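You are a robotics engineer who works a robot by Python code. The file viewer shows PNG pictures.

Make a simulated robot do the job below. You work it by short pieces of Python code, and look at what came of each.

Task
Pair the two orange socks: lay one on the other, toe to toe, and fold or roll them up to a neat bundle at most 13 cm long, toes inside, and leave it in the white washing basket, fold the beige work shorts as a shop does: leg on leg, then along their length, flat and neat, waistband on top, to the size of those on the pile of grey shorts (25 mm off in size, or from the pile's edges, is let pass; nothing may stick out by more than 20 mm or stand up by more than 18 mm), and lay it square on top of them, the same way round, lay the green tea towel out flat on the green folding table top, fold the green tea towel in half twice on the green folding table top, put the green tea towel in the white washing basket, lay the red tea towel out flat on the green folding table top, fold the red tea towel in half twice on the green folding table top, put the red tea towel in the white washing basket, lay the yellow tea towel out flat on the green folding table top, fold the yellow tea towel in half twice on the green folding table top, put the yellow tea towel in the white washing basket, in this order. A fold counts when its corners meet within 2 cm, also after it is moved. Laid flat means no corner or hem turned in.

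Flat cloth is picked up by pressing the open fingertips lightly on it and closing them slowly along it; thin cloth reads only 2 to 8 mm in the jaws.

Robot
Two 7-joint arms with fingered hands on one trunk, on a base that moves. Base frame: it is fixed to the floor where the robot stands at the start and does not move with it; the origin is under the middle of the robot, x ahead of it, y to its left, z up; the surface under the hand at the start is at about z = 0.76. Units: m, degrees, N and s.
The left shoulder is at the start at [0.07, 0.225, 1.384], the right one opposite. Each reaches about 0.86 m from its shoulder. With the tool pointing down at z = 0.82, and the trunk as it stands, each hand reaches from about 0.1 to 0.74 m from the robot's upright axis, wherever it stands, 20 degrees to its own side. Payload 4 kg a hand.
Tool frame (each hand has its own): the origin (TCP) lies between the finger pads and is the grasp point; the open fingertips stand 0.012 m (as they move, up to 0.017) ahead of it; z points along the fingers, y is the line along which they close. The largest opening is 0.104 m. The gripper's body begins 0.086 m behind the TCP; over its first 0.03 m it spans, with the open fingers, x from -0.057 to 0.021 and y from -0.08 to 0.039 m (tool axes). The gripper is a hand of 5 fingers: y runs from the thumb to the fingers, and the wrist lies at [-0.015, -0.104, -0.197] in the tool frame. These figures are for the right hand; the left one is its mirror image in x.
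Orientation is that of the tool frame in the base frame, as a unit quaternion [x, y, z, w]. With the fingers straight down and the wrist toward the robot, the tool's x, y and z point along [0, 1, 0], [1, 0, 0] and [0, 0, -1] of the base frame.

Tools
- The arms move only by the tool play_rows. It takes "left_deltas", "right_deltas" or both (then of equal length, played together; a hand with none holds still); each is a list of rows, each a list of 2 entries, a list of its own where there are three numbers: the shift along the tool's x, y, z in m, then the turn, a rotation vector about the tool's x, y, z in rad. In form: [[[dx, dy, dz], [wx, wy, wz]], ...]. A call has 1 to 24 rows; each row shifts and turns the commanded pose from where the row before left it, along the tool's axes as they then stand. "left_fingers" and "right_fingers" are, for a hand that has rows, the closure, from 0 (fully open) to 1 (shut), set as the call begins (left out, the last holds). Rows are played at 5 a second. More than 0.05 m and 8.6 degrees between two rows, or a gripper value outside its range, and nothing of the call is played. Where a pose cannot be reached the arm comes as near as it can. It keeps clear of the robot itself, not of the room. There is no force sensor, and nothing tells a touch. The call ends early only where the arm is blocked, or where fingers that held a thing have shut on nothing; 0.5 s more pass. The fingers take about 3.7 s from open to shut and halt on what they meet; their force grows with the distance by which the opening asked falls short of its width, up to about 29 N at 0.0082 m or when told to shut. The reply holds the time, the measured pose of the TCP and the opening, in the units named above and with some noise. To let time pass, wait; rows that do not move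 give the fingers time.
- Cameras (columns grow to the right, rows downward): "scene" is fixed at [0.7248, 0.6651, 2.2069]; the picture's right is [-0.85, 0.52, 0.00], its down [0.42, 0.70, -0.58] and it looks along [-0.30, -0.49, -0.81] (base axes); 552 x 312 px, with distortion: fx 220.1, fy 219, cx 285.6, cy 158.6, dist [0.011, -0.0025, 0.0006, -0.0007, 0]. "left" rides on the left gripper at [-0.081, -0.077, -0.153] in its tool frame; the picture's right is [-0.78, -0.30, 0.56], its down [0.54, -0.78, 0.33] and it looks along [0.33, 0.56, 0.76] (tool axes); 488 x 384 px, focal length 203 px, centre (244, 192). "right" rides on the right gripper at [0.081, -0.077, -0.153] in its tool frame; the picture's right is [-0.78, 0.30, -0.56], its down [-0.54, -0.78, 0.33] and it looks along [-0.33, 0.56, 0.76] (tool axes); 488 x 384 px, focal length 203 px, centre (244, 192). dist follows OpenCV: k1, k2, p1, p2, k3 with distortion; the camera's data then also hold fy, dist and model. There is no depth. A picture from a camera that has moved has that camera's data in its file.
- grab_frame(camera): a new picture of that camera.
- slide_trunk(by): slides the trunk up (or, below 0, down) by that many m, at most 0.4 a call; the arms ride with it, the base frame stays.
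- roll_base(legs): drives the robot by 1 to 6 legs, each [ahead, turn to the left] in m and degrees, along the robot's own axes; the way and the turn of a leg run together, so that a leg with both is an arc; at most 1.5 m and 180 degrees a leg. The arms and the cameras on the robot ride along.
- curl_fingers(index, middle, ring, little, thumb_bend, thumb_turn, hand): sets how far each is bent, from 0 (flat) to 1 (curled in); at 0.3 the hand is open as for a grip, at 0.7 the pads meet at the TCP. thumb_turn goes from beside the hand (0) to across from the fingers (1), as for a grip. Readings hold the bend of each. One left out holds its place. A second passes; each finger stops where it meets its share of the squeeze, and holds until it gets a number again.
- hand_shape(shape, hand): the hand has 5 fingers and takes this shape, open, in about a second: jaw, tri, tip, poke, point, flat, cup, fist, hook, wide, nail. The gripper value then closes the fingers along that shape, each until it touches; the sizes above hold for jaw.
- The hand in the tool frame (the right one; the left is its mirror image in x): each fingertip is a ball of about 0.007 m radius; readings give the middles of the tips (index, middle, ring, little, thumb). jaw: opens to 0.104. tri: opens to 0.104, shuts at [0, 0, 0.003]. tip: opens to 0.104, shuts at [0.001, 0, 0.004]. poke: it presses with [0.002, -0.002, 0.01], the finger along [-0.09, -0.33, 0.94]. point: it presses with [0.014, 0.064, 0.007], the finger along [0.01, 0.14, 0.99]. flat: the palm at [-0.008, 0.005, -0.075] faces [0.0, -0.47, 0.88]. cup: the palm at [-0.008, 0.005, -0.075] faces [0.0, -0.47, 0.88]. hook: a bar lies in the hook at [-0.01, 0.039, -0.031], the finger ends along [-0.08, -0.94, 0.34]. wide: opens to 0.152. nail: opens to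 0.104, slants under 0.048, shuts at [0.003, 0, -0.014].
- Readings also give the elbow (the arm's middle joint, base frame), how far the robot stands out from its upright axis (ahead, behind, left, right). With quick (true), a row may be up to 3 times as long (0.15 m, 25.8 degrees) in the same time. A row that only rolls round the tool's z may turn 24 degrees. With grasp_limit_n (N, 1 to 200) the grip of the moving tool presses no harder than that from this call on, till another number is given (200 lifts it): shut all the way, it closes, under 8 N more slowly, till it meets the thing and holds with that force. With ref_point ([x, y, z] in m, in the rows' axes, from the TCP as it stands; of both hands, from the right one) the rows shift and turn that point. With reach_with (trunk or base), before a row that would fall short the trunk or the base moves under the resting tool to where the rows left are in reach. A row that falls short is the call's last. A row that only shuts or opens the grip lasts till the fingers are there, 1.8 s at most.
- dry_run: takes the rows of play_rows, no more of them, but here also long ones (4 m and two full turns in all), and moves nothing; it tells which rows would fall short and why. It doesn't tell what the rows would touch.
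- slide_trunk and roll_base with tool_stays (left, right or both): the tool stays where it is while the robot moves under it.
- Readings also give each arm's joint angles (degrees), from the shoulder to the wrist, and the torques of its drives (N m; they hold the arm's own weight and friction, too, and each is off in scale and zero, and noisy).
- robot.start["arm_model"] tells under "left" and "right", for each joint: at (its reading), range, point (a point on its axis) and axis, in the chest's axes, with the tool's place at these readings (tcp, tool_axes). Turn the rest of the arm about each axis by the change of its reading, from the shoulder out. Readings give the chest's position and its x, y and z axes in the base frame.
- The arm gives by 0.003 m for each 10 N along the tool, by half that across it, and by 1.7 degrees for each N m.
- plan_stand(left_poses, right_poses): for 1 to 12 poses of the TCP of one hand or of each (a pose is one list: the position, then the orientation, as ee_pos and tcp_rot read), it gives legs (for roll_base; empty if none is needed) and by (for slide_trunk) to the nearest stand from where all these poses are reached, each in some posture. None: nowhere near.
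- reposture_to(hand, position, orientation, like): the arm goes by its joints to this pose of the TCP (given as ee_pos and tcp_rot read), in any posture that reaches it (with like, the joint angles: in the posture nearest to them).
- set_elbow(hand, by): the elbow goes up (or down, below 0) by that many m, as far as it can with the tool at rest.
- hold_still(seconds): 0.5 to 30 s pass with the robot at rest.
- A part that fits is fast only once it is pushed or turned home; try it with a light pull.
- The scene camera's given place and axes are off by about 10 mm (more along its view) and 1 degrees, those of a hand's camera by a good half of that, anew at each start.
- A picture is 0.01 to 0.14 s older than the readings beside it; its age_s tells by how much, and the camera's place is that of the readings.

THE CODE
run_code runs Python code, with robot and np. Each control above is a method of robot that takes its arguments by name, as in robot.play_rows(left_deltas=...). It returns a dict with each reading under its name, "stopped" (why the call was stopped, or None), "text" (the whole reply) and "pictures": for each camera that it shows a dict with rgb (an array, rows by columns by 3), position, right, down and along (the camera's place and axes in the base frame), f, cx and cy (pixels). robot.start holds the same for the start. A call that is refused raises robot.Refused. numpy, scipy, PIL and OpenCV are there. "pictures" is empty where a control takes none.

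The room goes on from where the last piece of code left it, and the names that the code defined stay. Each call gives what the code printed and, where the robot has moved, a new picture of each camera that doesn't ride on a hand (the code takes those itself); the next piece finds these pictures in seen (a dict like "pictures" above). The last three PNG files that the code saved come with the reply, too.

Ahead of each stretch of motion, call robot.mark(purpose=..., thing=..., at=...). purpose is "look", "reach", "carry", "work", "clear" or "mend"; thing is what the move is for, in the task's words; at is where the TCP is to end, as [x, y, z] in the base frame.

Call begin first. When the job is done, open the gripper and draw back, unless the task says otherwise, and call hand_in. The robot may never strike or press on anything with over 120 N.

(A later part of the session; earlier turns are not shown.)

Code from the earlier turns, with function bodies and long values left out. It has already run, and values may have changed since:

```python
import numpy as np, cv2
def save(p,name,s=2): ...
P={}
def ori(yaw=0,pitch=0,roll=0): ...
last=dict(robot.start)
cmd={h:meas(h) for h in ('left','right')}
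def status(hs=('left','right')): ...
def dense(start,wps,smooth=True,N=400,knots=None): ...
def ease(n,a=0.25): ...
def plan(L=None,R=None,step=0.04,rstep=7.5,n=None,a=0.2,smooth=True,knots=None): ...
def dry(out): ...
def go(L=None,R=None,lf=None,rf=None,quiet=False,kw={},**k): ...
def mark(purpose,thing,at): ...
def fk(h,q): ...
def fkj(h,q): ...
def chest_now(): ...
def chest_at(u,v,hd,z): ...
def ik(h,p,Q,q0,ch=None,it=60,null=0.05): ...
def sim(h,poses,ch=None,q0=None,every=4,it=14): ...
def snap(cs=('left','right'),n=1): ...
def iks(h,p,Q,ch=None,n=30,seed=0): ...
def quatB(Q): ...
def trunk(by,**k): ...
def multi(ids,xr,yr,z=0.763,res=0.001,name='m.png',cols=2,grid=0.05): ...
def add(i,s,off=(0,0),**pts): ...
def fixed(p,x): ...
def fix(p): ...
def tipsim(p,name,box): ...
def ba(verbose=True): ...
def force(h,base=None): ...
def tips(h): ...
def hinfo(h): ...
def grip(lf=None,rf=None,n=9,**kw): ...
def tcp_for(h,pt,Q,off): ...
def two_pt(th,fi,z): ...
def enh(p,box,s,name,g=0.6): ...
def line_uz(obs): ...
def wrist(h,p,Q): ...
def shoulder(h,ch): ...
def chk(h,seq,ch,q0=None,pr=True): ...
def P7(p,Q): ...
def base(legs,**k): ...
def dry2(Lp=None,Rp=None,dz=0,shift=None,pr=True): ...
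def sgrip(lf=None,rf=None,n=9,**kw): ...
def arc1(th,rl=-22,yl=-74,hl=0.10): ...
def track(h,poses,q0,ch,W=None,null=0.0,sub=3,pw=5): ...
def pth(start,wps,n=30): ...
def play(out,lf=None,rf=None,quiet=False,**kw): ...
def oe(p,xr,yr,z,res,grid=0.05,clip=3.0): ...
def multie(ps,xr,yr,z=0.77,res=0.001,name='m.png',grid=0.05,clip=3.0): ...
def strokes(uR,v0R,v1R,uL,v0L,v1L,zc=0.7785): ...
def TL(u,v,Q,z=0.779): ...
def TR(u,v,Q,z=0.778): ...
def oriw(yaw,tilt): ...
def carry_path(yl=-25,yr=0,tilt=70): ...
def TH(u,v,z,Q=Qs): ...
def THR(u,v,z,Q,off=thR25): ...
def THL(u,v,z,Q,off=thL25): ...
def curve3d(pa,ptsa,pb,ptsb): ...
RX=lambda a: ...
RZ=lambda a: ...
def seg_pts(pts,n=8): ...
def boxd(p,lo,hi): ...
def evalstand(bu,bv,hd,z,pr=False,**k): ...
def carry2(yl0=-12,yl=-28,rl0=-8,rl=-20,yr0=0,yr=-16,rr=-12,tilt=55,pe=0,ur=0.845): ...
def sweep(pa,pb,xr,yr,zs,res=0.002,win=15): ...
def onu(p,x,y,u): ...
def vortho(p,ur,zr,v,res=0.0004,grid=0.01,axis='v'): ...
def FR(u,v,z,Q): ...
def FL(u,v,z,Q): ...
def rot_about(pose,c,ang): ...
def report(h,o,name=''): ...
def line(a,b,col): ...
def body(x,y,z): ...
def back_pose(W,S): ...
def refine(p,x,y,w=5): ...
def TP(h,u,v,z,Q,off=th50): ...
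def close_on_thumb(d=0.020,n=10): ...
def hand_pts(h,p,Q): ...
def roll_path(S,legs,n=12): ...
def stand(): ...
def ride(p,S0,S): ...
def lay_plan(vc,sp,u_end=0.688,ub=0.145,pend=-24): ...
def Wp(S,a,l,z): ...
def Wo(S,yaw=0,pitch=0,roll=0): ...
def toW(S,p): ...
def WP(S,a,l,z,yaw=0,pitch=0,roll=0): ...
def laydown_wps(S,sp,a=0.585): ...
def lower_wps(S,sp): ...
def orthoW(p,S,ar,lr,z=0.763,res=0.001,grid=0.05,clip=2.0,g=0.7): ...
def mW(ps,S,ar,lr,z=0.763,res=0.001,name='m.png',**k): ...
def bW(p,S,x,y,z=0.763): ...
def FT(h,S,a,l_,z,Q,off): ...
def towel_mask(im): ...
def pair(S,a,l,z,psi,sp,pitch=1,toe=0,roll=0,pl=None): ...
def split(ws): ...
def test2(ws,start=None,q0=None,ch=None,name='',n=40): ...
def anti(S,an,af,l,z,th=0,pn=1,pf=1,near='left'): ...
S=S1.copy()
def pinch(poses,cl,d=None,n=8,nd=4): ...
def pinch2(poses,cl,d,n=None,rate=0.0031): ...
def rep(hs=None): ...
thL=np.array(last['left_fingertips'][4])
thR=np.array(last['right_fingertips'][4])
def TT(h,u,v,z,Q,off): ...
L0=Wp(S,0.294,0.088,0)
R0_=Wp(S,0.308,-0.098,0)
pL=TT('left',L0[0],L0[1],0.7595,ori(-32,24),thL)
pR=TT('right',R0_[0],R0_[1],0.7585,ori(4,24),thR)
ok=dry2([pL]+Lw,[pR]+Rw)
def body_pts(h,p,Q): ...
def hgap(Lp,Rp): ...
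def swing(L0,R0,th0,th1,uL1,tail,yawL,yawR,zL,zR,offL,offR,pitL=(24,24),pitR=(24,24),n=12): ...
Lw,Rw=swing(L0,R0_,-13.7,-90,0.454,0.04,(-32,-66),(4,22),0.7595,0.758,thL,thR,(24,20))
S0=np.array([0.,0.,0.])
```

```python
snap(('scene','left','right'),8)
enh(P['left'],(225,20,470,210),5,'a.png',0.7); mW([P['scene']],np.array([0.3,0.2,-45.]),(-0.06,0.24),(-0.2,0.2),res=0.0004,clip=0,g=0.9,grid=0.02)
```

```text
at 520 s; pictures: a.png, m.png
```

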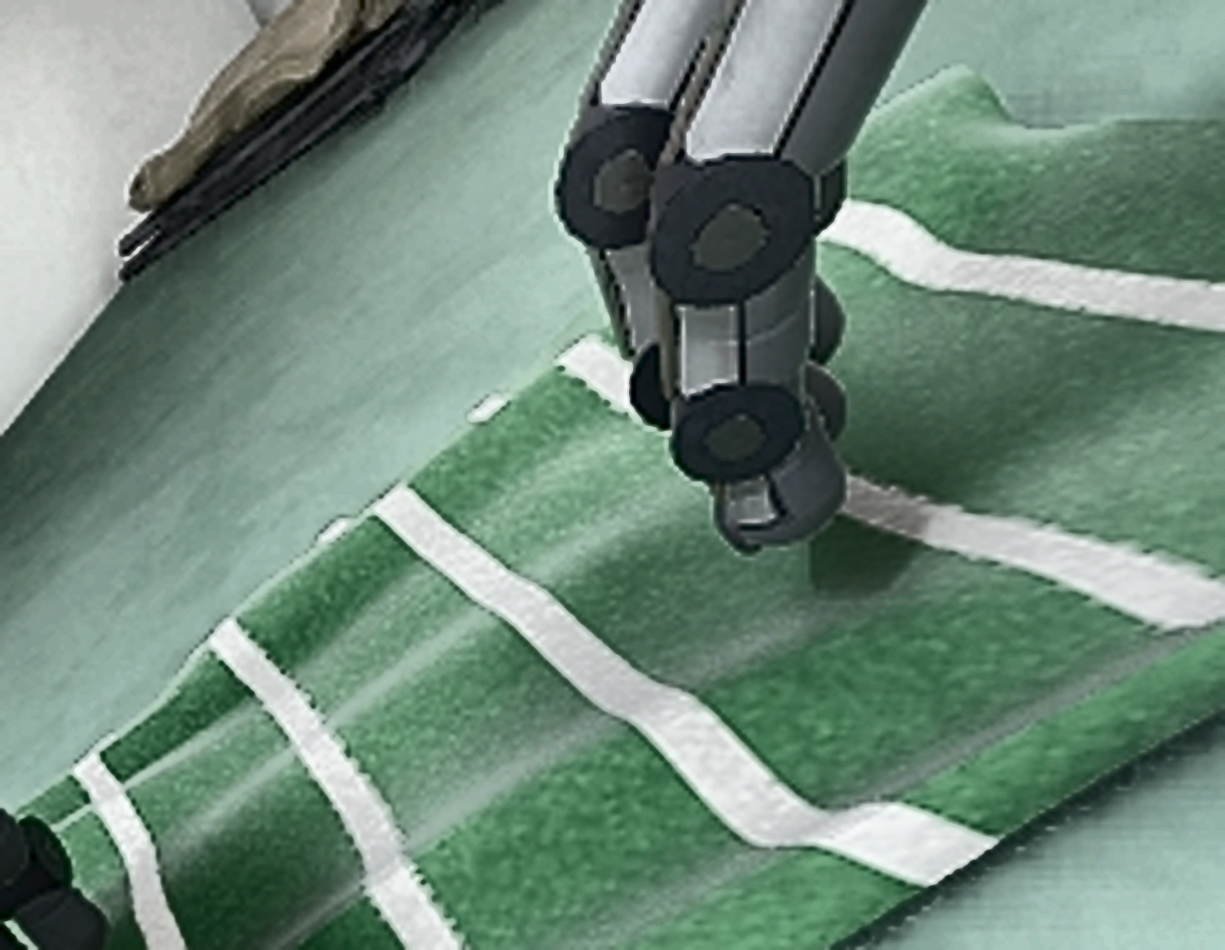

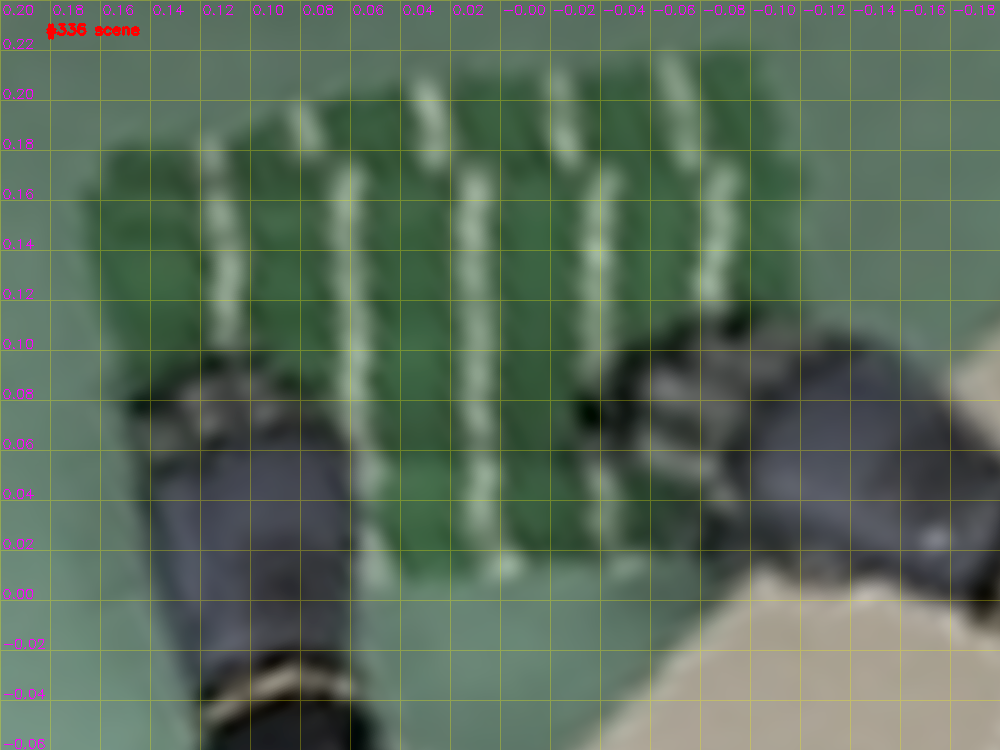

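```python
go(L=Lw[5:],R=Rw[5:],step=0.014,rstep=4,quiet=True); rep(); status()
snap(('scene','left','right'),5)
save(P['left'],'a.png'); save(P['right'],'b.png'); mW([P['left'],P['right'],P['scene']],S0,(0.14,0.56),(0.05,0.42),res=0.0007)
```

```text
left F [10.6  2.2 -6.7] dz mm 2.9 [[0.3701, 0.1581, 0.7868], [0.3839, 0.1695, 0.7867], [0.3443, 0.2041, 0.7703]]
right F [-8.6  9.5 -1.4] dz mm 3.8 [[0.2095, 0.1842, 0.7929], [0.2198, 0.17, 0.7928], [0.1704, 0.1485, 0.7697]]
left T [0.4599 0.3103 0.7815] ypr [-66.   20.1  -0.2] err mm [-4.  -2.8  2.9] gap 0.042 elbow [0.26  0.662 1.123] q [60.6, 53.3, -104.0, 87.5, 6.7, 8.8, 58.6]
right T [0.2908 0.3308 0.7843] ypr [21.9 24.5 -0.3] err mm [-0.8 -0.6  3.8] gap 0.0426 elbow [-0.068  0.017  0.901] q [1.7, 3.4, -63.2, 99.5, -33.0, -45.0, 41.2]
 t 524.3 base [-0.0314, 0.2764, -28.1] chest [-0.1015  0.257   1.2315] stopped None
at 524 s; pictures: scene, a.png, b.png, m.png
```

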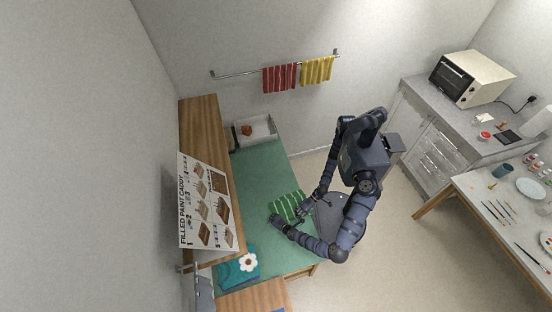

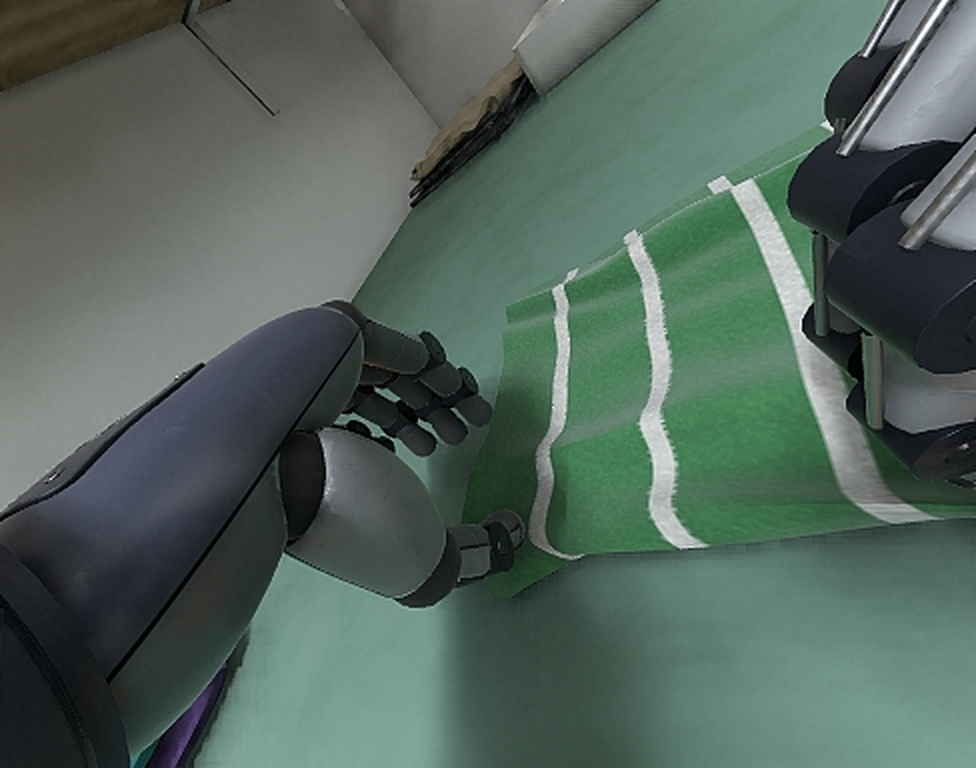

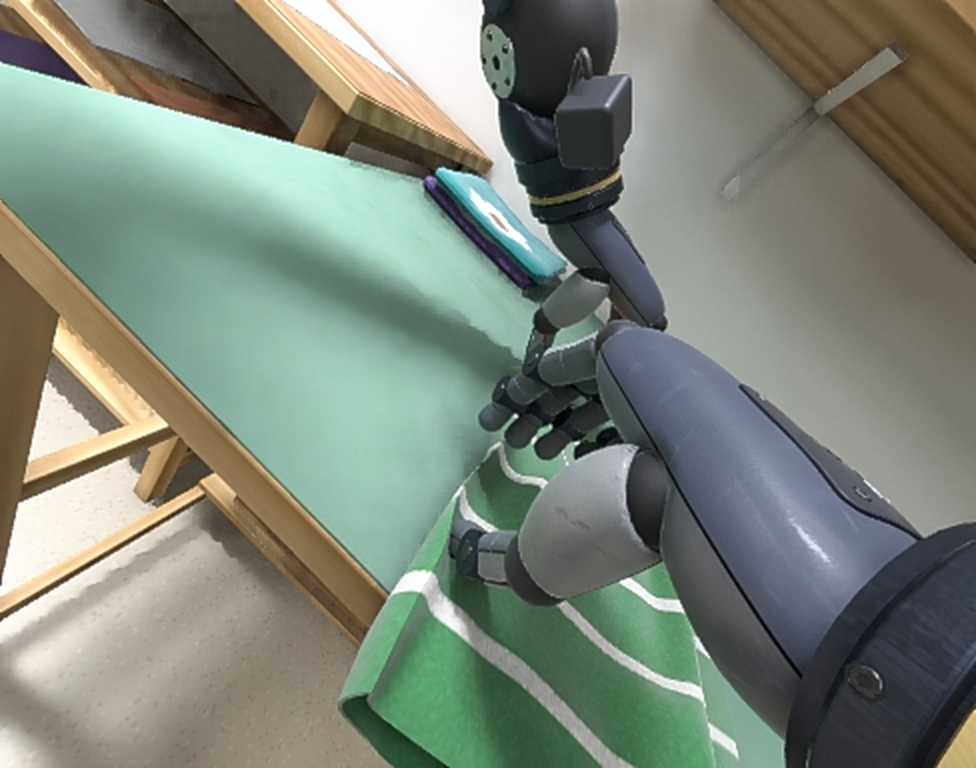

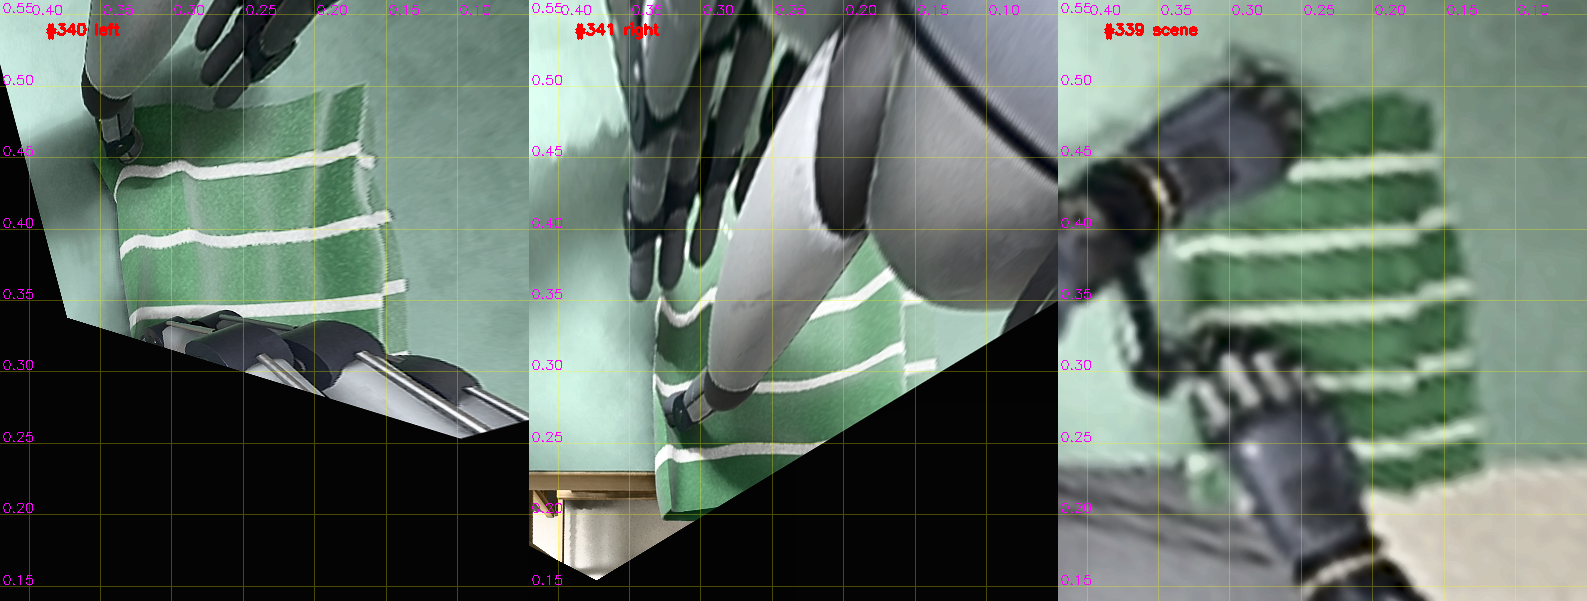

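```python
def at(u,v,z,yaw=0,pitch=0,roll=0): return (np.array([u,v,z],float),ori(yaw,pitch,roll))
Lw=[(cmd['left'][0]+[0,0.003,0.035],cmd['left'][1]),at(0.40,0.37,0.86,-45,15),at(0.33,0.385,0.87,-30,12)]
Rw=[(cmd['right'][0]+[0,0,0.035],cmd['right'][1]),at(0.28,0.25,0.835,45,12),at(0.268,0.168,0.815,82,3)]
o=plan(L=Lw,R=Rw,step=0.025,rstep=6,knots=[0,0.2,0.6,1]); print(hgap(o['left'],o['right'])); test2(list(zip(Lw,Rw)))
if dry2(o['left'],o['right']):
    mark('mend','green tea towel',Rw[-1][0]); play(o,rf=0.42); tb={h:np.array(last[h+'_joint torques']) for h in cmd}
    snap(('scene','left','right'),5)
    save(P['left'],'a.png'); save(P['right'],'b.png'); mW([P['left'],P['right'],P['scene']],S0,(0.16,0.54),(0.06,0.40),res=0.0006)
```

```text
0.040089858089371655
    l err 0.000 mg 7(j4) q_end [55, 76, -101, 137, -6, -49, 85] elb [0.17 0.75 1.17] wr [0.21 0.47 1.04] | tow 1.056 shelf 0.301 bask 0.860 zmin 0.94
    r err 0.000 mg 26(j2) q_end [44, 33, -75, 105, 73, -54, -36] elb [ 0.07 -0.19  1.03] wr [0.27 0.05 1.01] | tow 0.402 shelf 0.401 bask 0.325 zmin 0.90
   every row is in reach
left T [0.3293 0.384  0.8697] ypr [-30.2  12.3   0.2] err mm [-0.7 -1.  -0.3] gap 0.0402 elbow [0.172 0.748 1.171] q [54.8, 76.2, -101.7, 137.7, -6.9, -49.3, 85.2]
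right T [0.267 0.168 0.816] ypr [81.7  3.1 -0.5] err mm [-1.  0.  1.] gap 0.0612 elbow [ 0.07  -0.191  1.031] q [44.5, 34.2, -75.5, 106.5, 72.5, -52.9, -35.0]
 t 528.7 base [-0.0314, 0.2764, -28.1] chest [-0.0999  0.2576  1.2303] stopped None
at 529 s; pictures: scene, a.png, b.png, m.png
```

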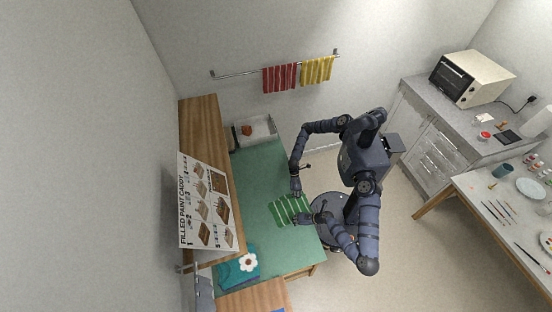

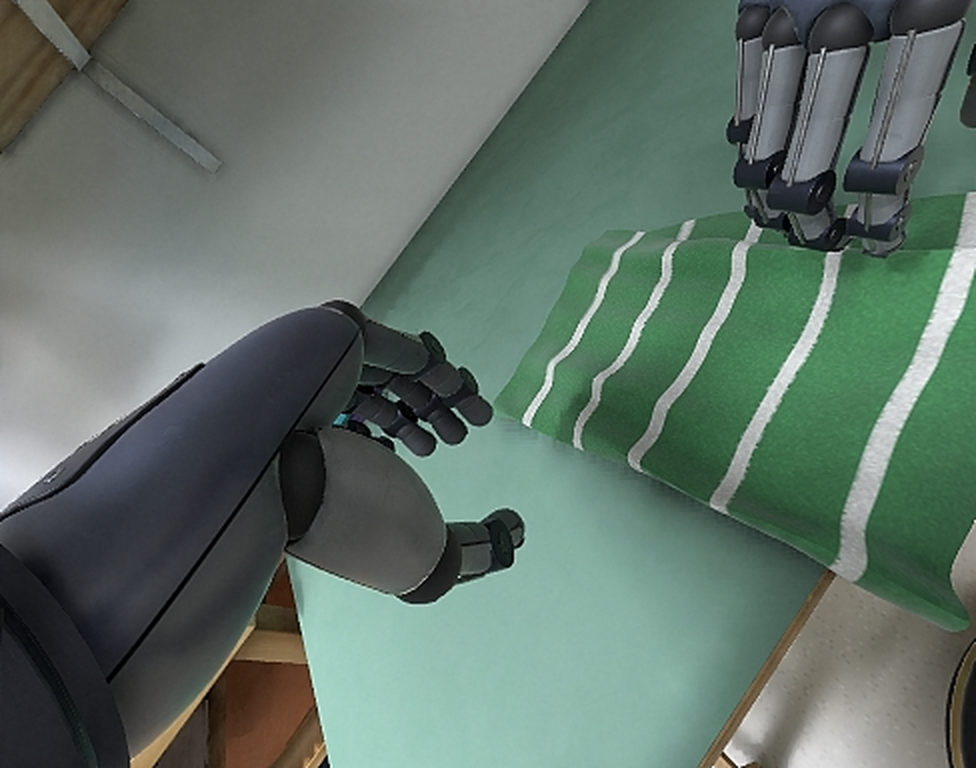

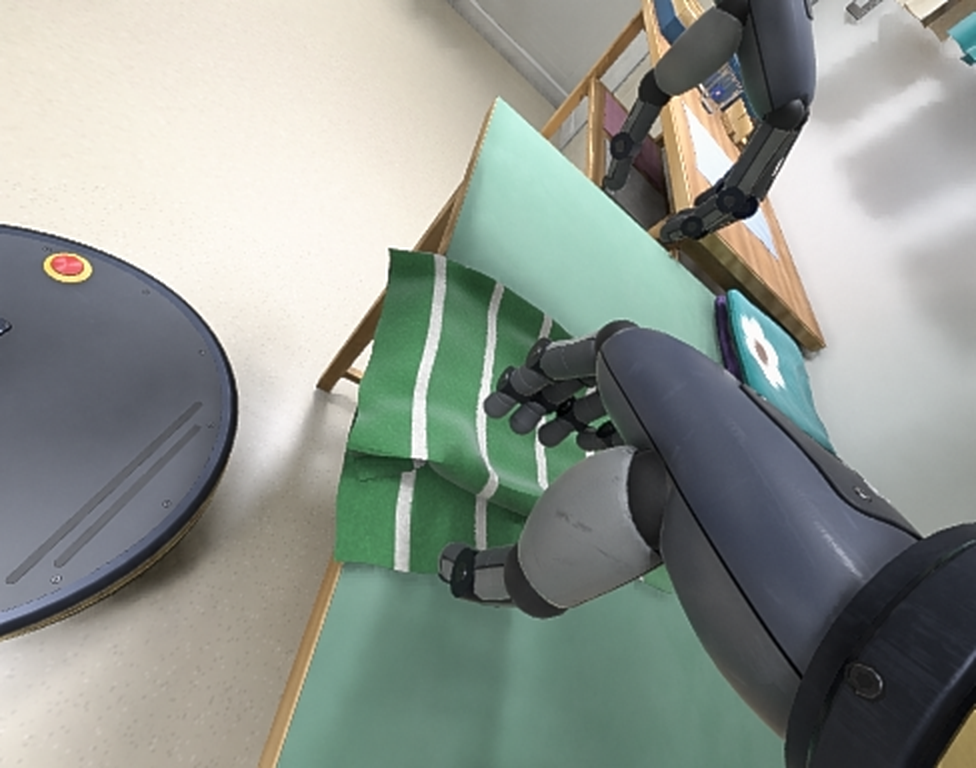

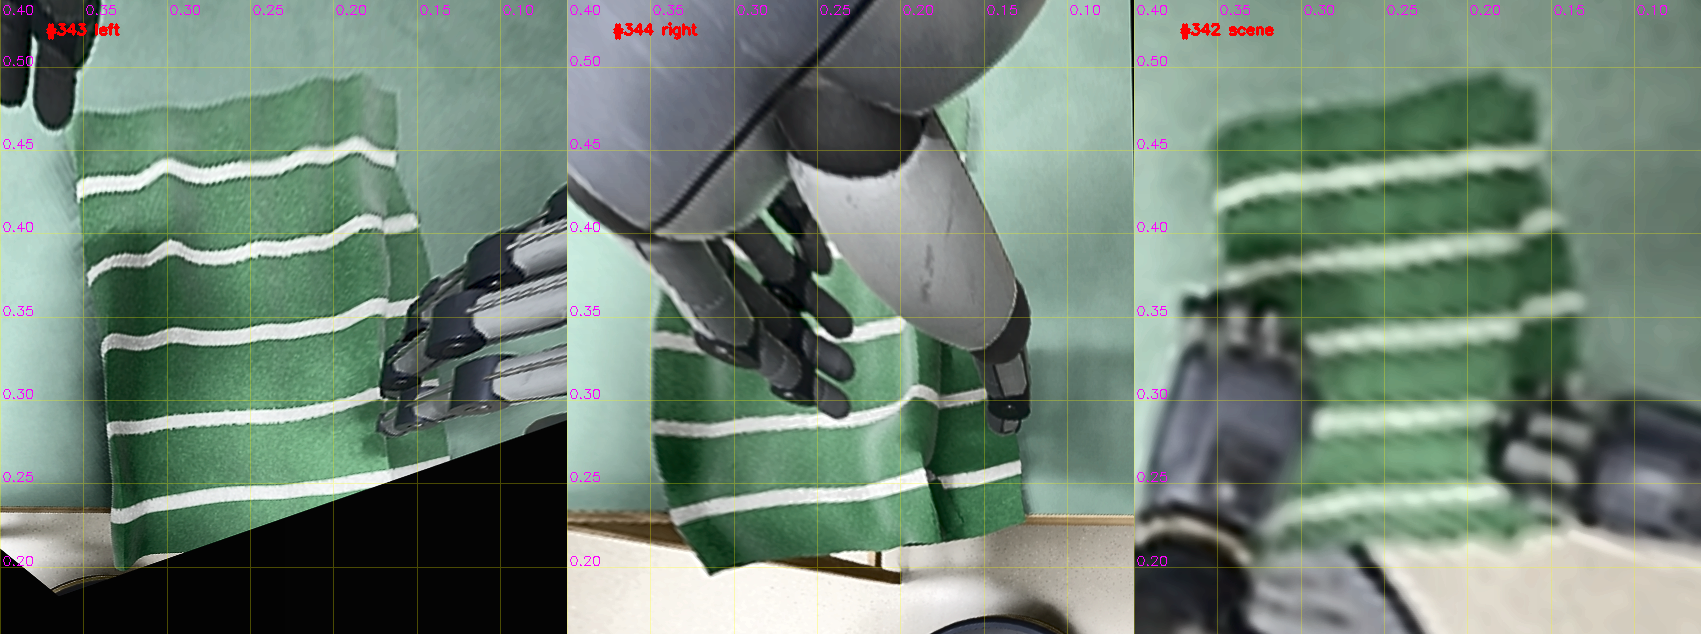

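```python
snap(('scene','left','right'),8)
enh(P['right'],(155,180,285,300),8,'b.png',0.6); enh(P['left'],(280,80,488,200),6,'a.png',0.7)
```

```text
at 529 s; pictures: b.png, a.png
```

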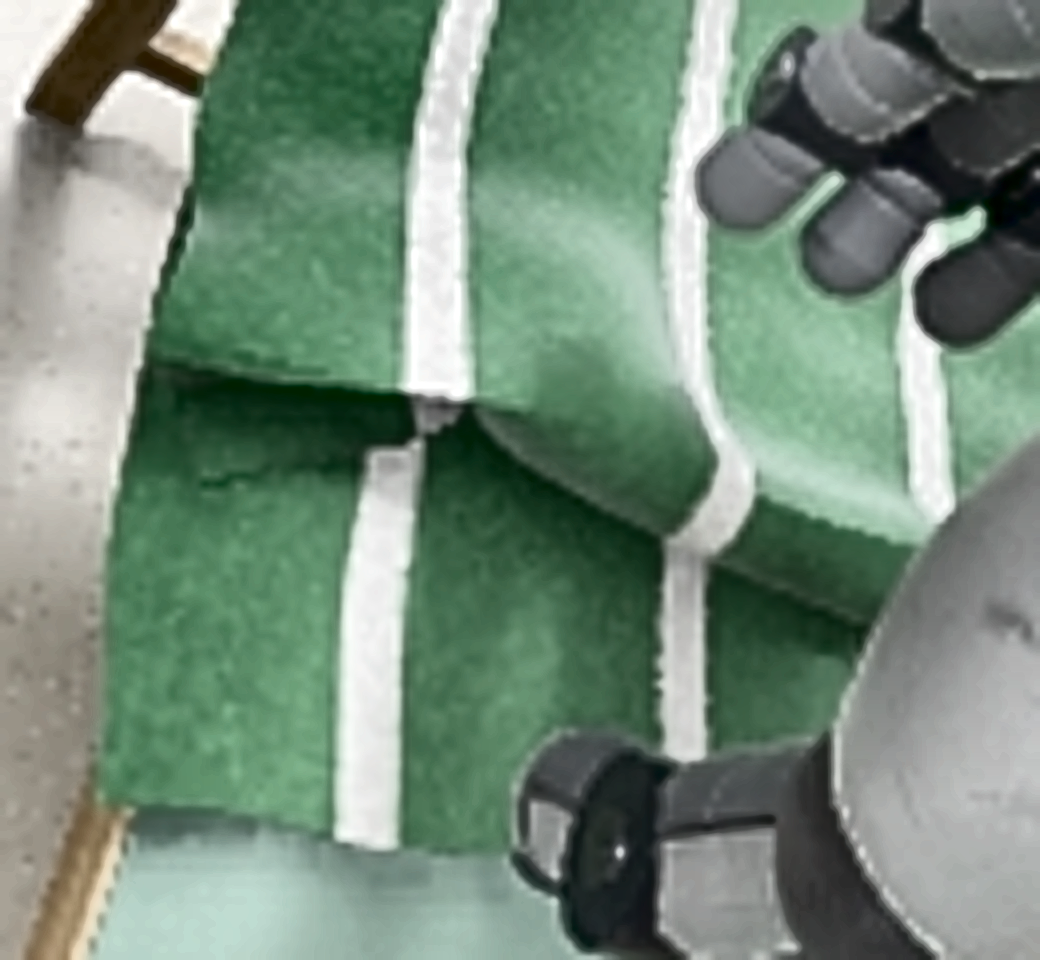

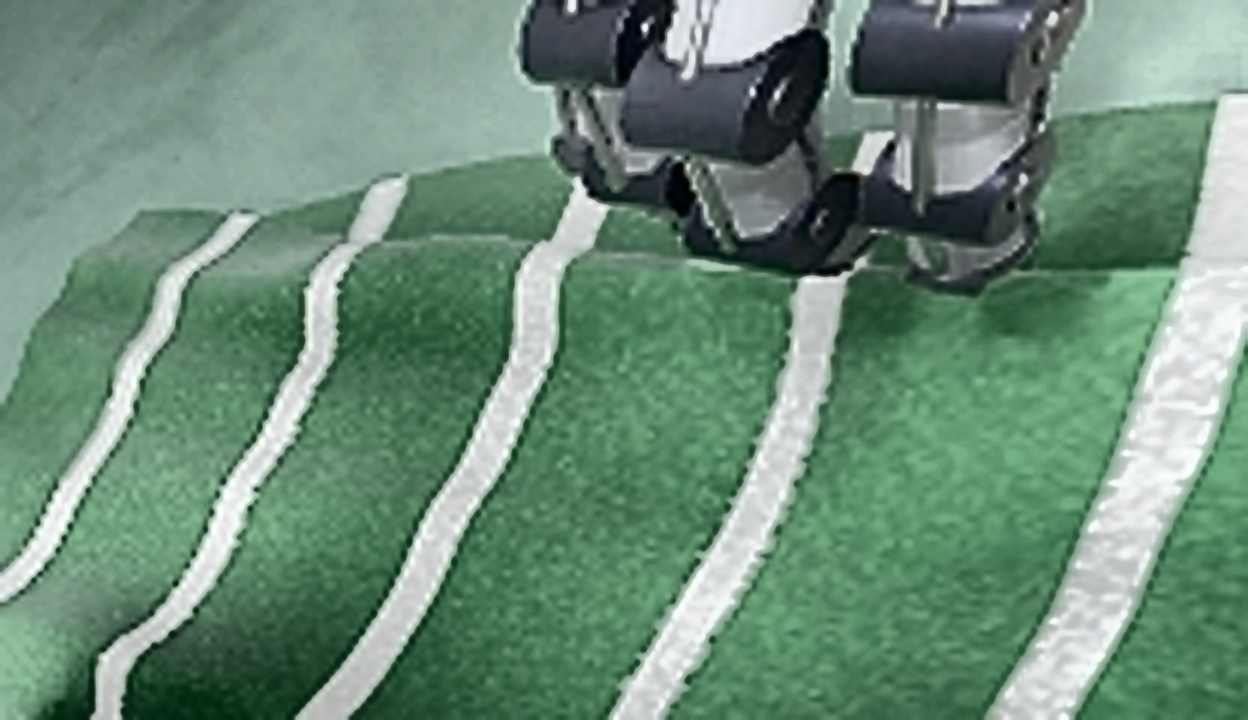

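```python
Rw=[at(0.252,0.120,0.808,84,0),at(0.247,0.116,0.785,84,-4),at(0.250,0.150,0.783,84,-4),at(0.252,0.174,0.782,84,-3)]
o=plan(R=Rw,step=0.014,rstep=4)
if dry2(None,o['right']):
    mark('mend','green tea towel',Rw[-1][0]); play(o,rf=0.54,quiet=True); tb['right']=np.array(last['right_joint torques']); S=S0; rep(['right'])
    snap(('scene','left','right'),5)
    enh(P['right'],(140,150,300,320),6,'b.png',0.6); save(P['left'],'a.png'); mW([P['left'],P['right']],S0,(0.18,0.38),(0.10,0.30),res=0.0004,grid=0.02)
```

```text
every row is in reach
right F [0. 0. 0.] dz mm 0.8 [[0.2491, 0.2058, 0.7779], [0.2658, 0.2036, 0.7775], [0.2478, 0.143, 0.7819]]
at 532 s; pictures: scene, b.png, a.png, m.png
```

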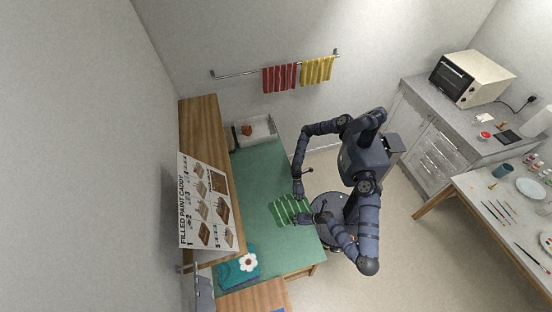

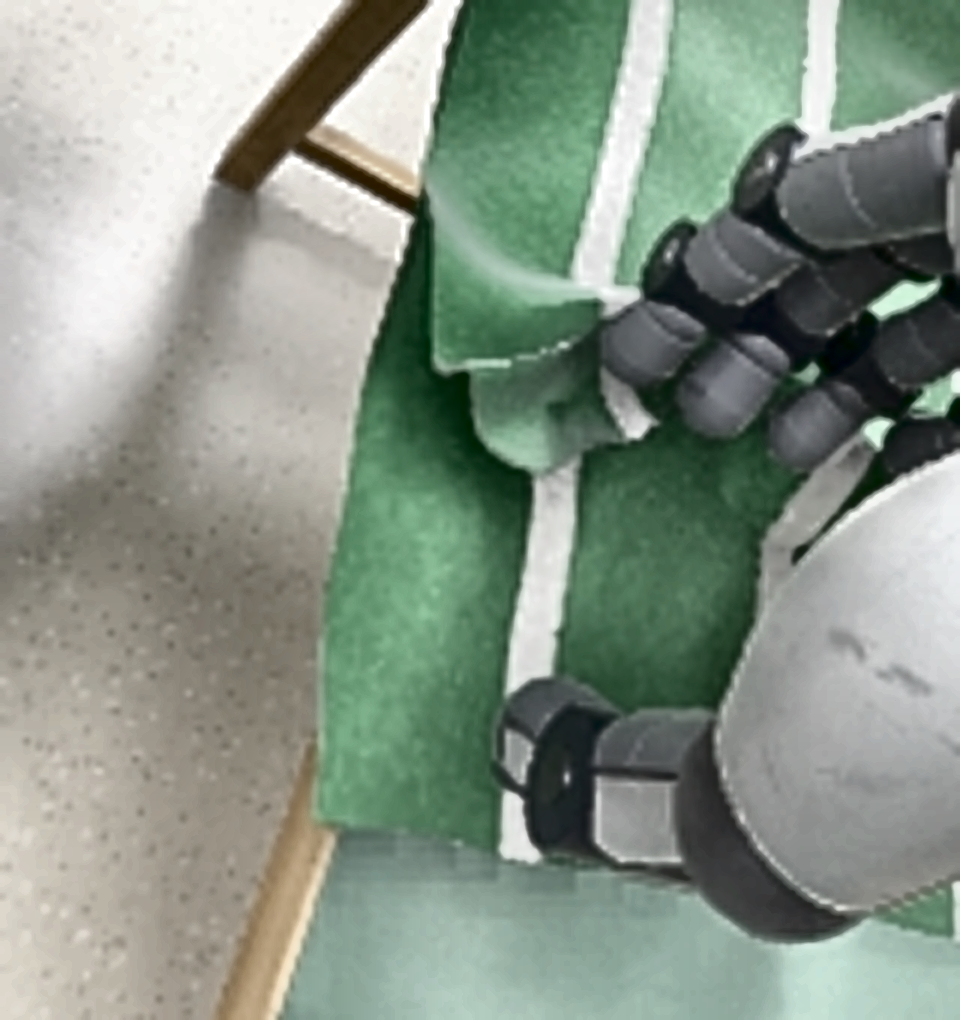

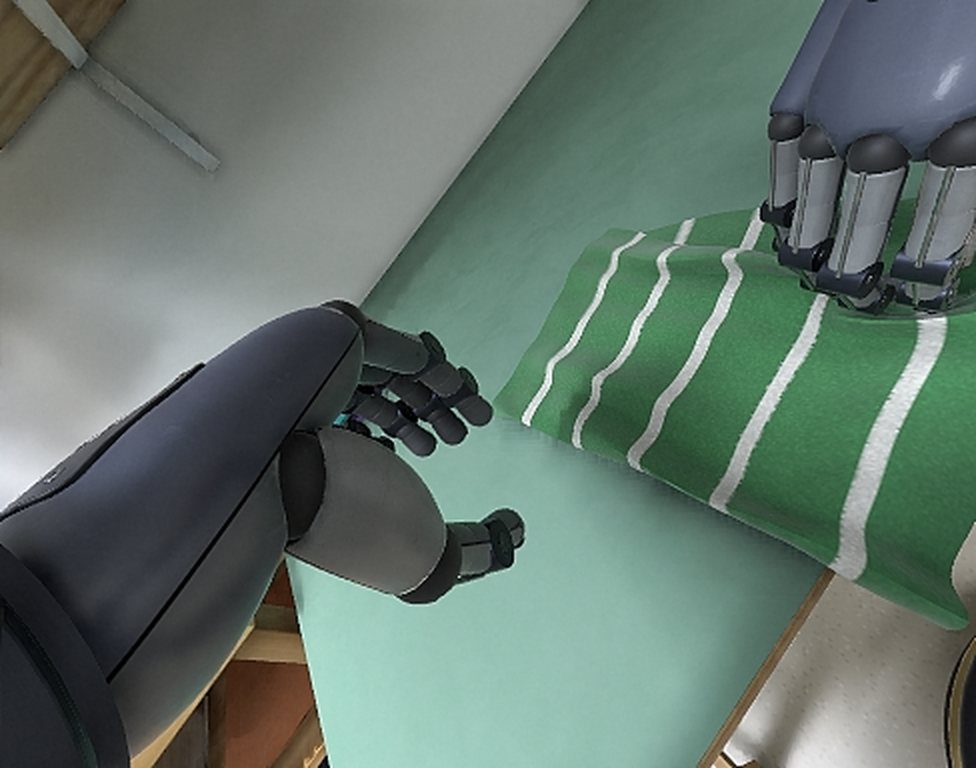

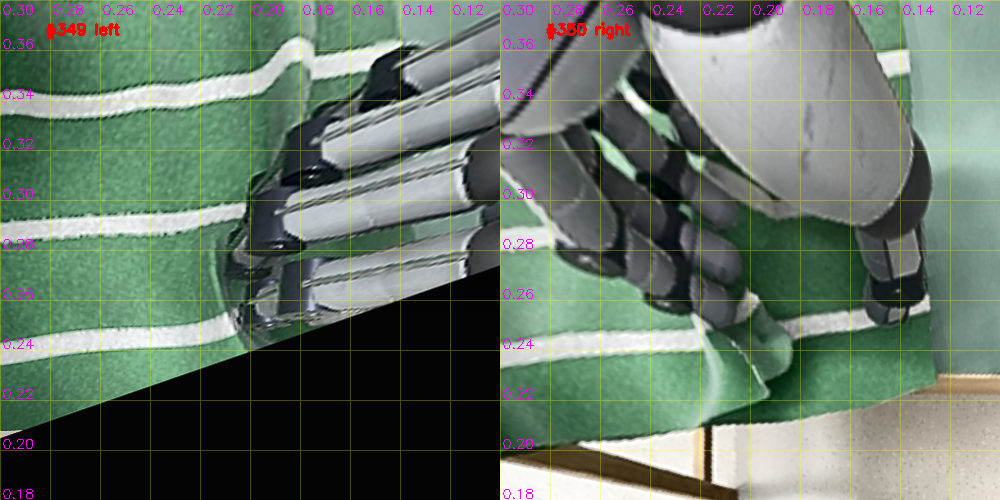

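```python
mark('mend','green tea towel',np.array([0.247,0.145,0.768]))
o=plan(R=[at(0.2505,0.1695,0.779,85,0)],n=4); play(o,rf=0.44,quiet=True); tb['right']=np.array(last['right_joint torques'])
pR=at(0.2505,0.1695,0.7670,85,1.5)
go(R=[pR],n=3,quiet=True); rep(['right'])
snap(('right',),3); enh(P['right'],(140,150,300,320),5,'a.png',0.6)
pinch2({'right':pR},{'right':0.72},{'right':-0.021},n=8); rep(['right']); print(last['right_finger_gap'])
snap(('scene','left','right'),4)
enh(P['right'],(140,150,300,320),6,'b.png',0.6); mW([P['left'],P['right']],S0,(0.18,0.38),(0.10,0.30),res=0.0004,grid=0.02)
```

```text
right F [  2.6   2.4 -13.3] dz mm 5.6 [[0.2484, 0.2082, 0.7694], [0.2652, 0.2059, 0.7701], [0.2471, 0.1347, 0.7686]]
right F [  2.2  -1.3 -10.2] dz mm 4.4 [[0.2435, 0.1609, 0.7686], [0.2604, 0.1583, 0.7687], [0.2482, 0.1412, 0.7695]]
0.0112
at 537 s; pictures: scene, a.png, b.png, m.png
```

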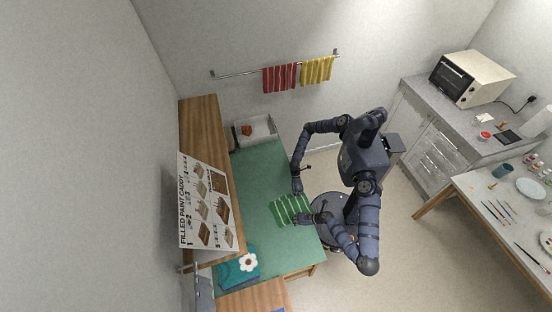

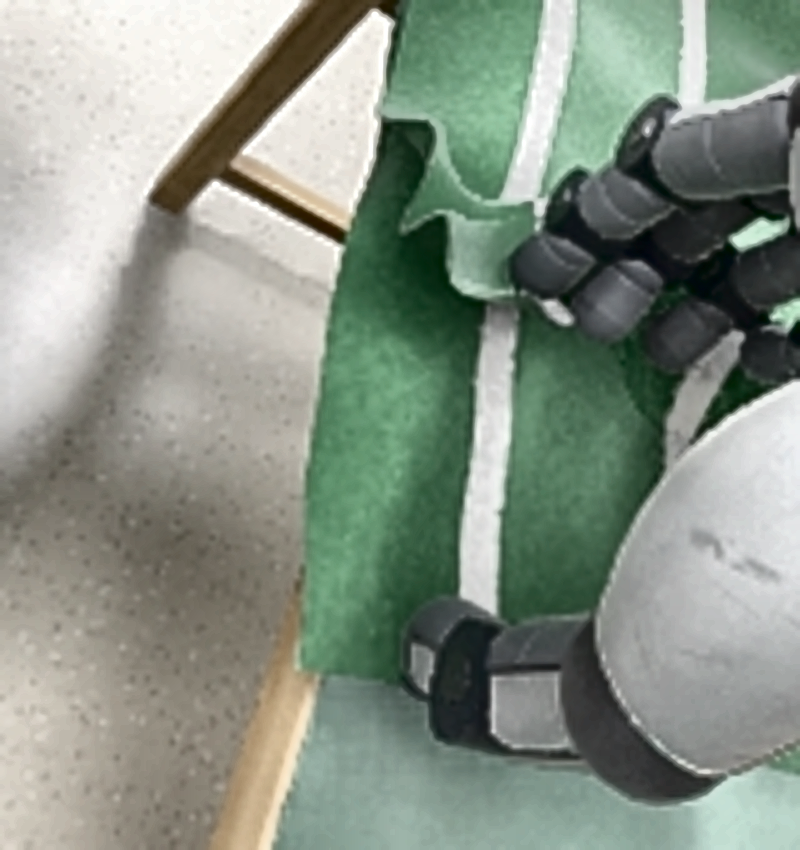

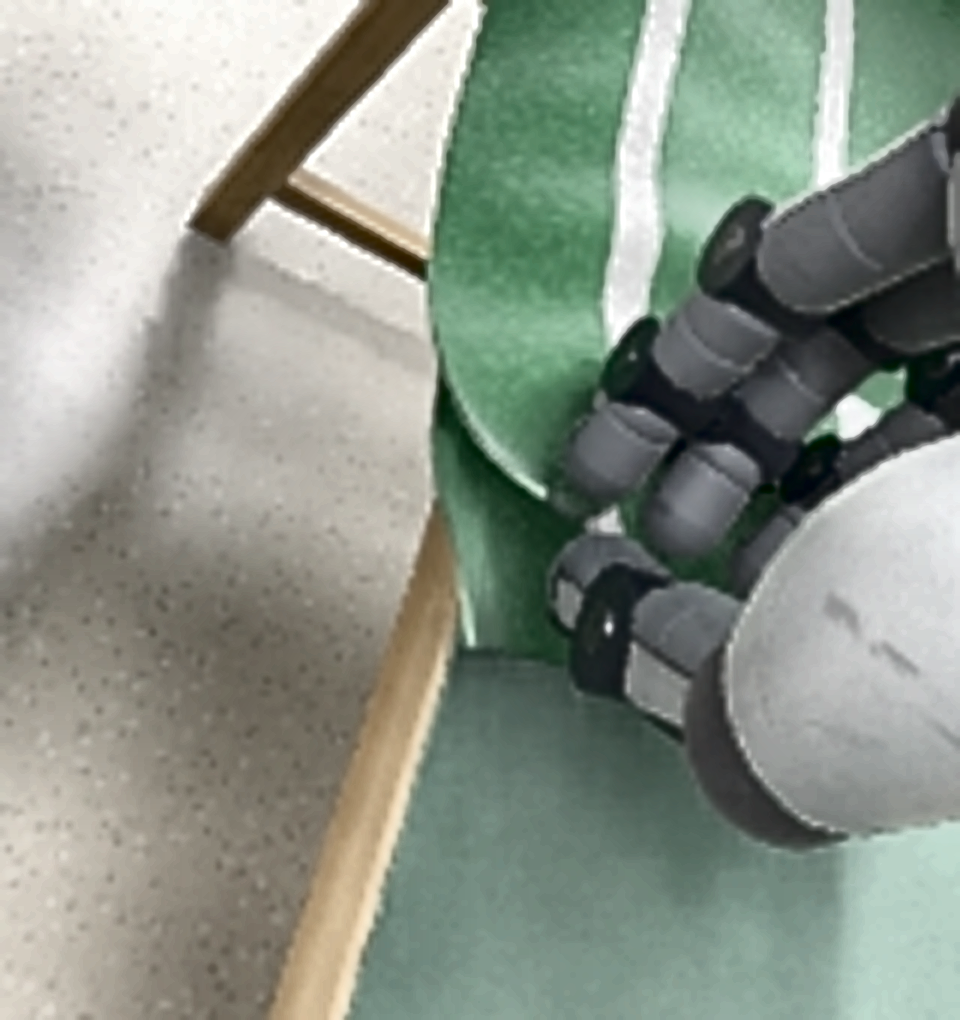

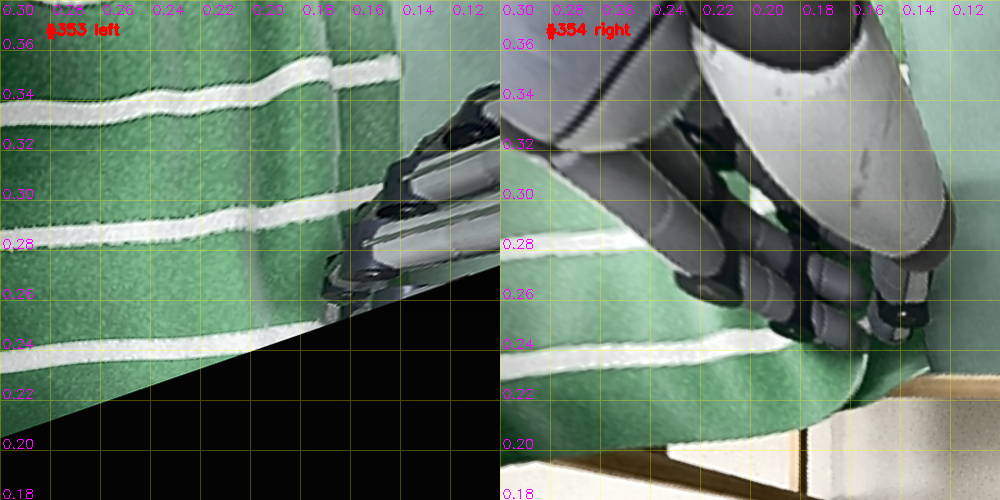

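```python
p0,Q0=cmd['right']; fo=np.array(last['right_fingertips'][:2]).mean(0); fp=p0+Q0@fo+[0,0,0.001]
Q1=ori(85,-20); p1=fp-Q1@fo
o=plan(R=[(p1,Q1)],rstep=5); 
if dry2(None,o['right']):
    mark('mend','green tea towel',p1+[-0.005,-0.028,0]); play(o,quiet=True); rep(['right'])
    snap(('right',),3); enh(P['right'],(140,150,300,320),5,'a.png',0.6)
    go(R=[(p1+[-0.004,-0.026,0],Q1)],n=6,quiet=True); rep(['right'])
    snap(('scene','left','right'),4)
    enh(P['right'],(140,150,300,320),6,'b.png',0.6); mW([P['left'],P['right'],P['scene']],S0,(0.18,0.38),(0.08,0.30),res=0.0004,grid=0.02)
```

```text
every row is in reach
right F [  4.3   6.2 -19. ] dz mm 6.6 [[0.2447, 0.1682, 0.7675], [0.2615, 0.1679, 0.7669], [0.246, 0.1295, 0.7813]]
left T [0.3282 0.3857 0.8694] ypr [-30.2  12.2   0.1] err mm [-1.8  0.7 -0.6] gap 0.0402 elbow [0.172 0.748 1.171] q [54.5, 76.2, -101.7, 137.4, -7.1, -49.1, 85.3]
right T [0.2471 0.1347 0.7826] ypr [ 84.4 -17.2  -0.9] err mm [ 2.3 10.7 12.3] gap 0.0318 elbow [ 0.095 -0.173  1.035] q [47.9, 29.7, -82.8, 106.0, 58.7, -67.7, -24.9]
 t 540.2 base [-0.0314, 0.2764, -28.1] chest [-0.1013  0.2594  1.2315] stopped None
Traceback (most recent call last):
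  File "code215", line 8, in <module>
    go(R=[(p1+[-0.004,-0.026,0],Q1)],n=6,quiet=True); rep(['right'])
    ~~^^^^^^^^^^^^^^^^^^^^^^^^^^^^^^^^^^^^^^^^^^^^^^
  File "code5", line 80, in go
    def go(L=None,R=None,lf=None,rf=None,quiet=False,kw={},**k): return play(plan(L,R,**k),lf,rf,quiet,**kw)
                                                                        ~~~~^^^^^^^^^^^^^^^^^^^^^^^^^^^^^^^^
  File "code71", line 16, in play
    status(); sync(out.keys()); raise RuntimeError('move fell short: %s'%r['stopped'])
                                ^^^^^^^^^^^^^^^^^^^^^^^^^^^^^^^^^^^^^^^^^^^^^^^^^^^^^^
RuntimeError: move fell short: None
at 540 s; pictures: scene, a.png
```

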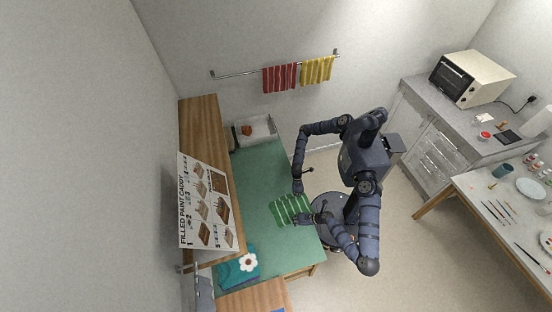

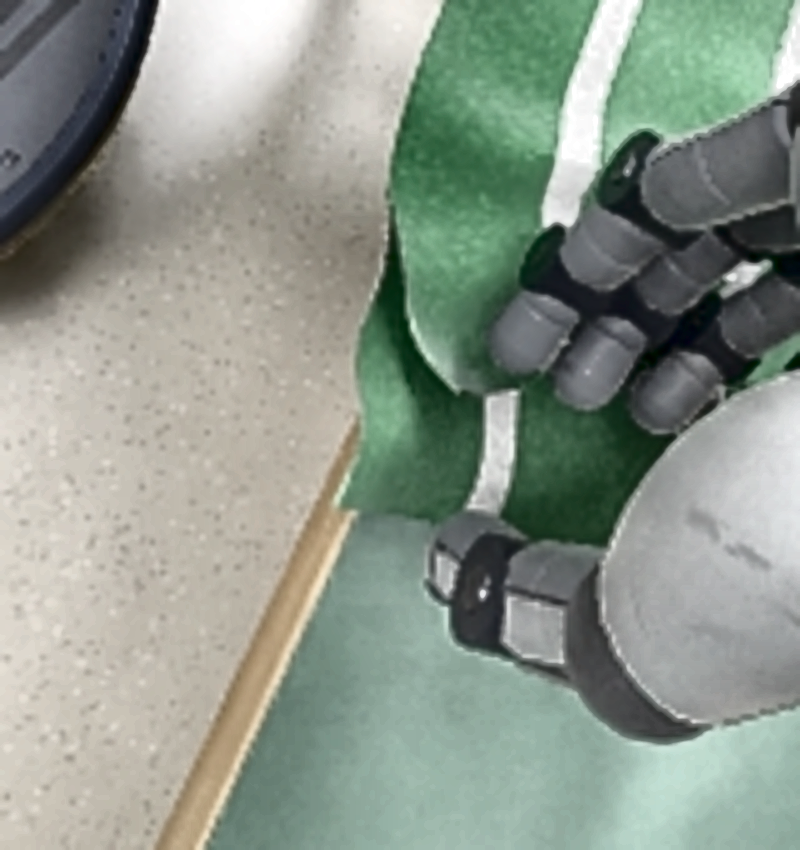

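```python
cmd['right']=(p1+[-0.004,-0.026,0],Q1); rep(['right'])
snap(('right',),3); enh(P['right'],(140,150,300,320),5,'a.png',0.6)
go(R=[(p1+[-0.002,-0.017,0.0095],ori(85,-18))],n=2,quiet=True); rep(['right']); status(['right'])
snap(('scene','left','right'),4)
enh(P['right'],(140,150,300,320),6,'b.png',0.6); mW([P['left'],P['right'],P['scene']],S0,(0.18,0.38),(0.08,0.30),res=0.0004,grid=0.02)
```

```text
right F [  6.4  -3.5 -33.9] dz mm 12.3 [[0.2442, 0.1635, 0.769], [0.2594, 0.1541, 0.7727], [0.2445, 0.1131, 0.7863]]
right F [ 3.2  1.2 -4.3] dz mm 1.4 [[0.2414, 0.1561, 0.7684], [0.2584, 0.1535, 0.7702], [0.2429, 0.1125, 0.7852]]
right T [0.2455 0.1341 0.7812] ypr [ 84.5 -17.9  -0.4] err mm [-1.3  1.1  1.4] gap 0.0272 elbow [ 0.096 -0.171  1.034] q [47.9, 29.4, -83.0, 106.0, 58.6, -68.5, -24.6]
 t 542.5 base [-0.0314, 0.2764, -28.1] chest [-0.1001  0.2581  1.2314] stopped None
at 543 s; pictures: scene, a.png, b.png, m.png
```

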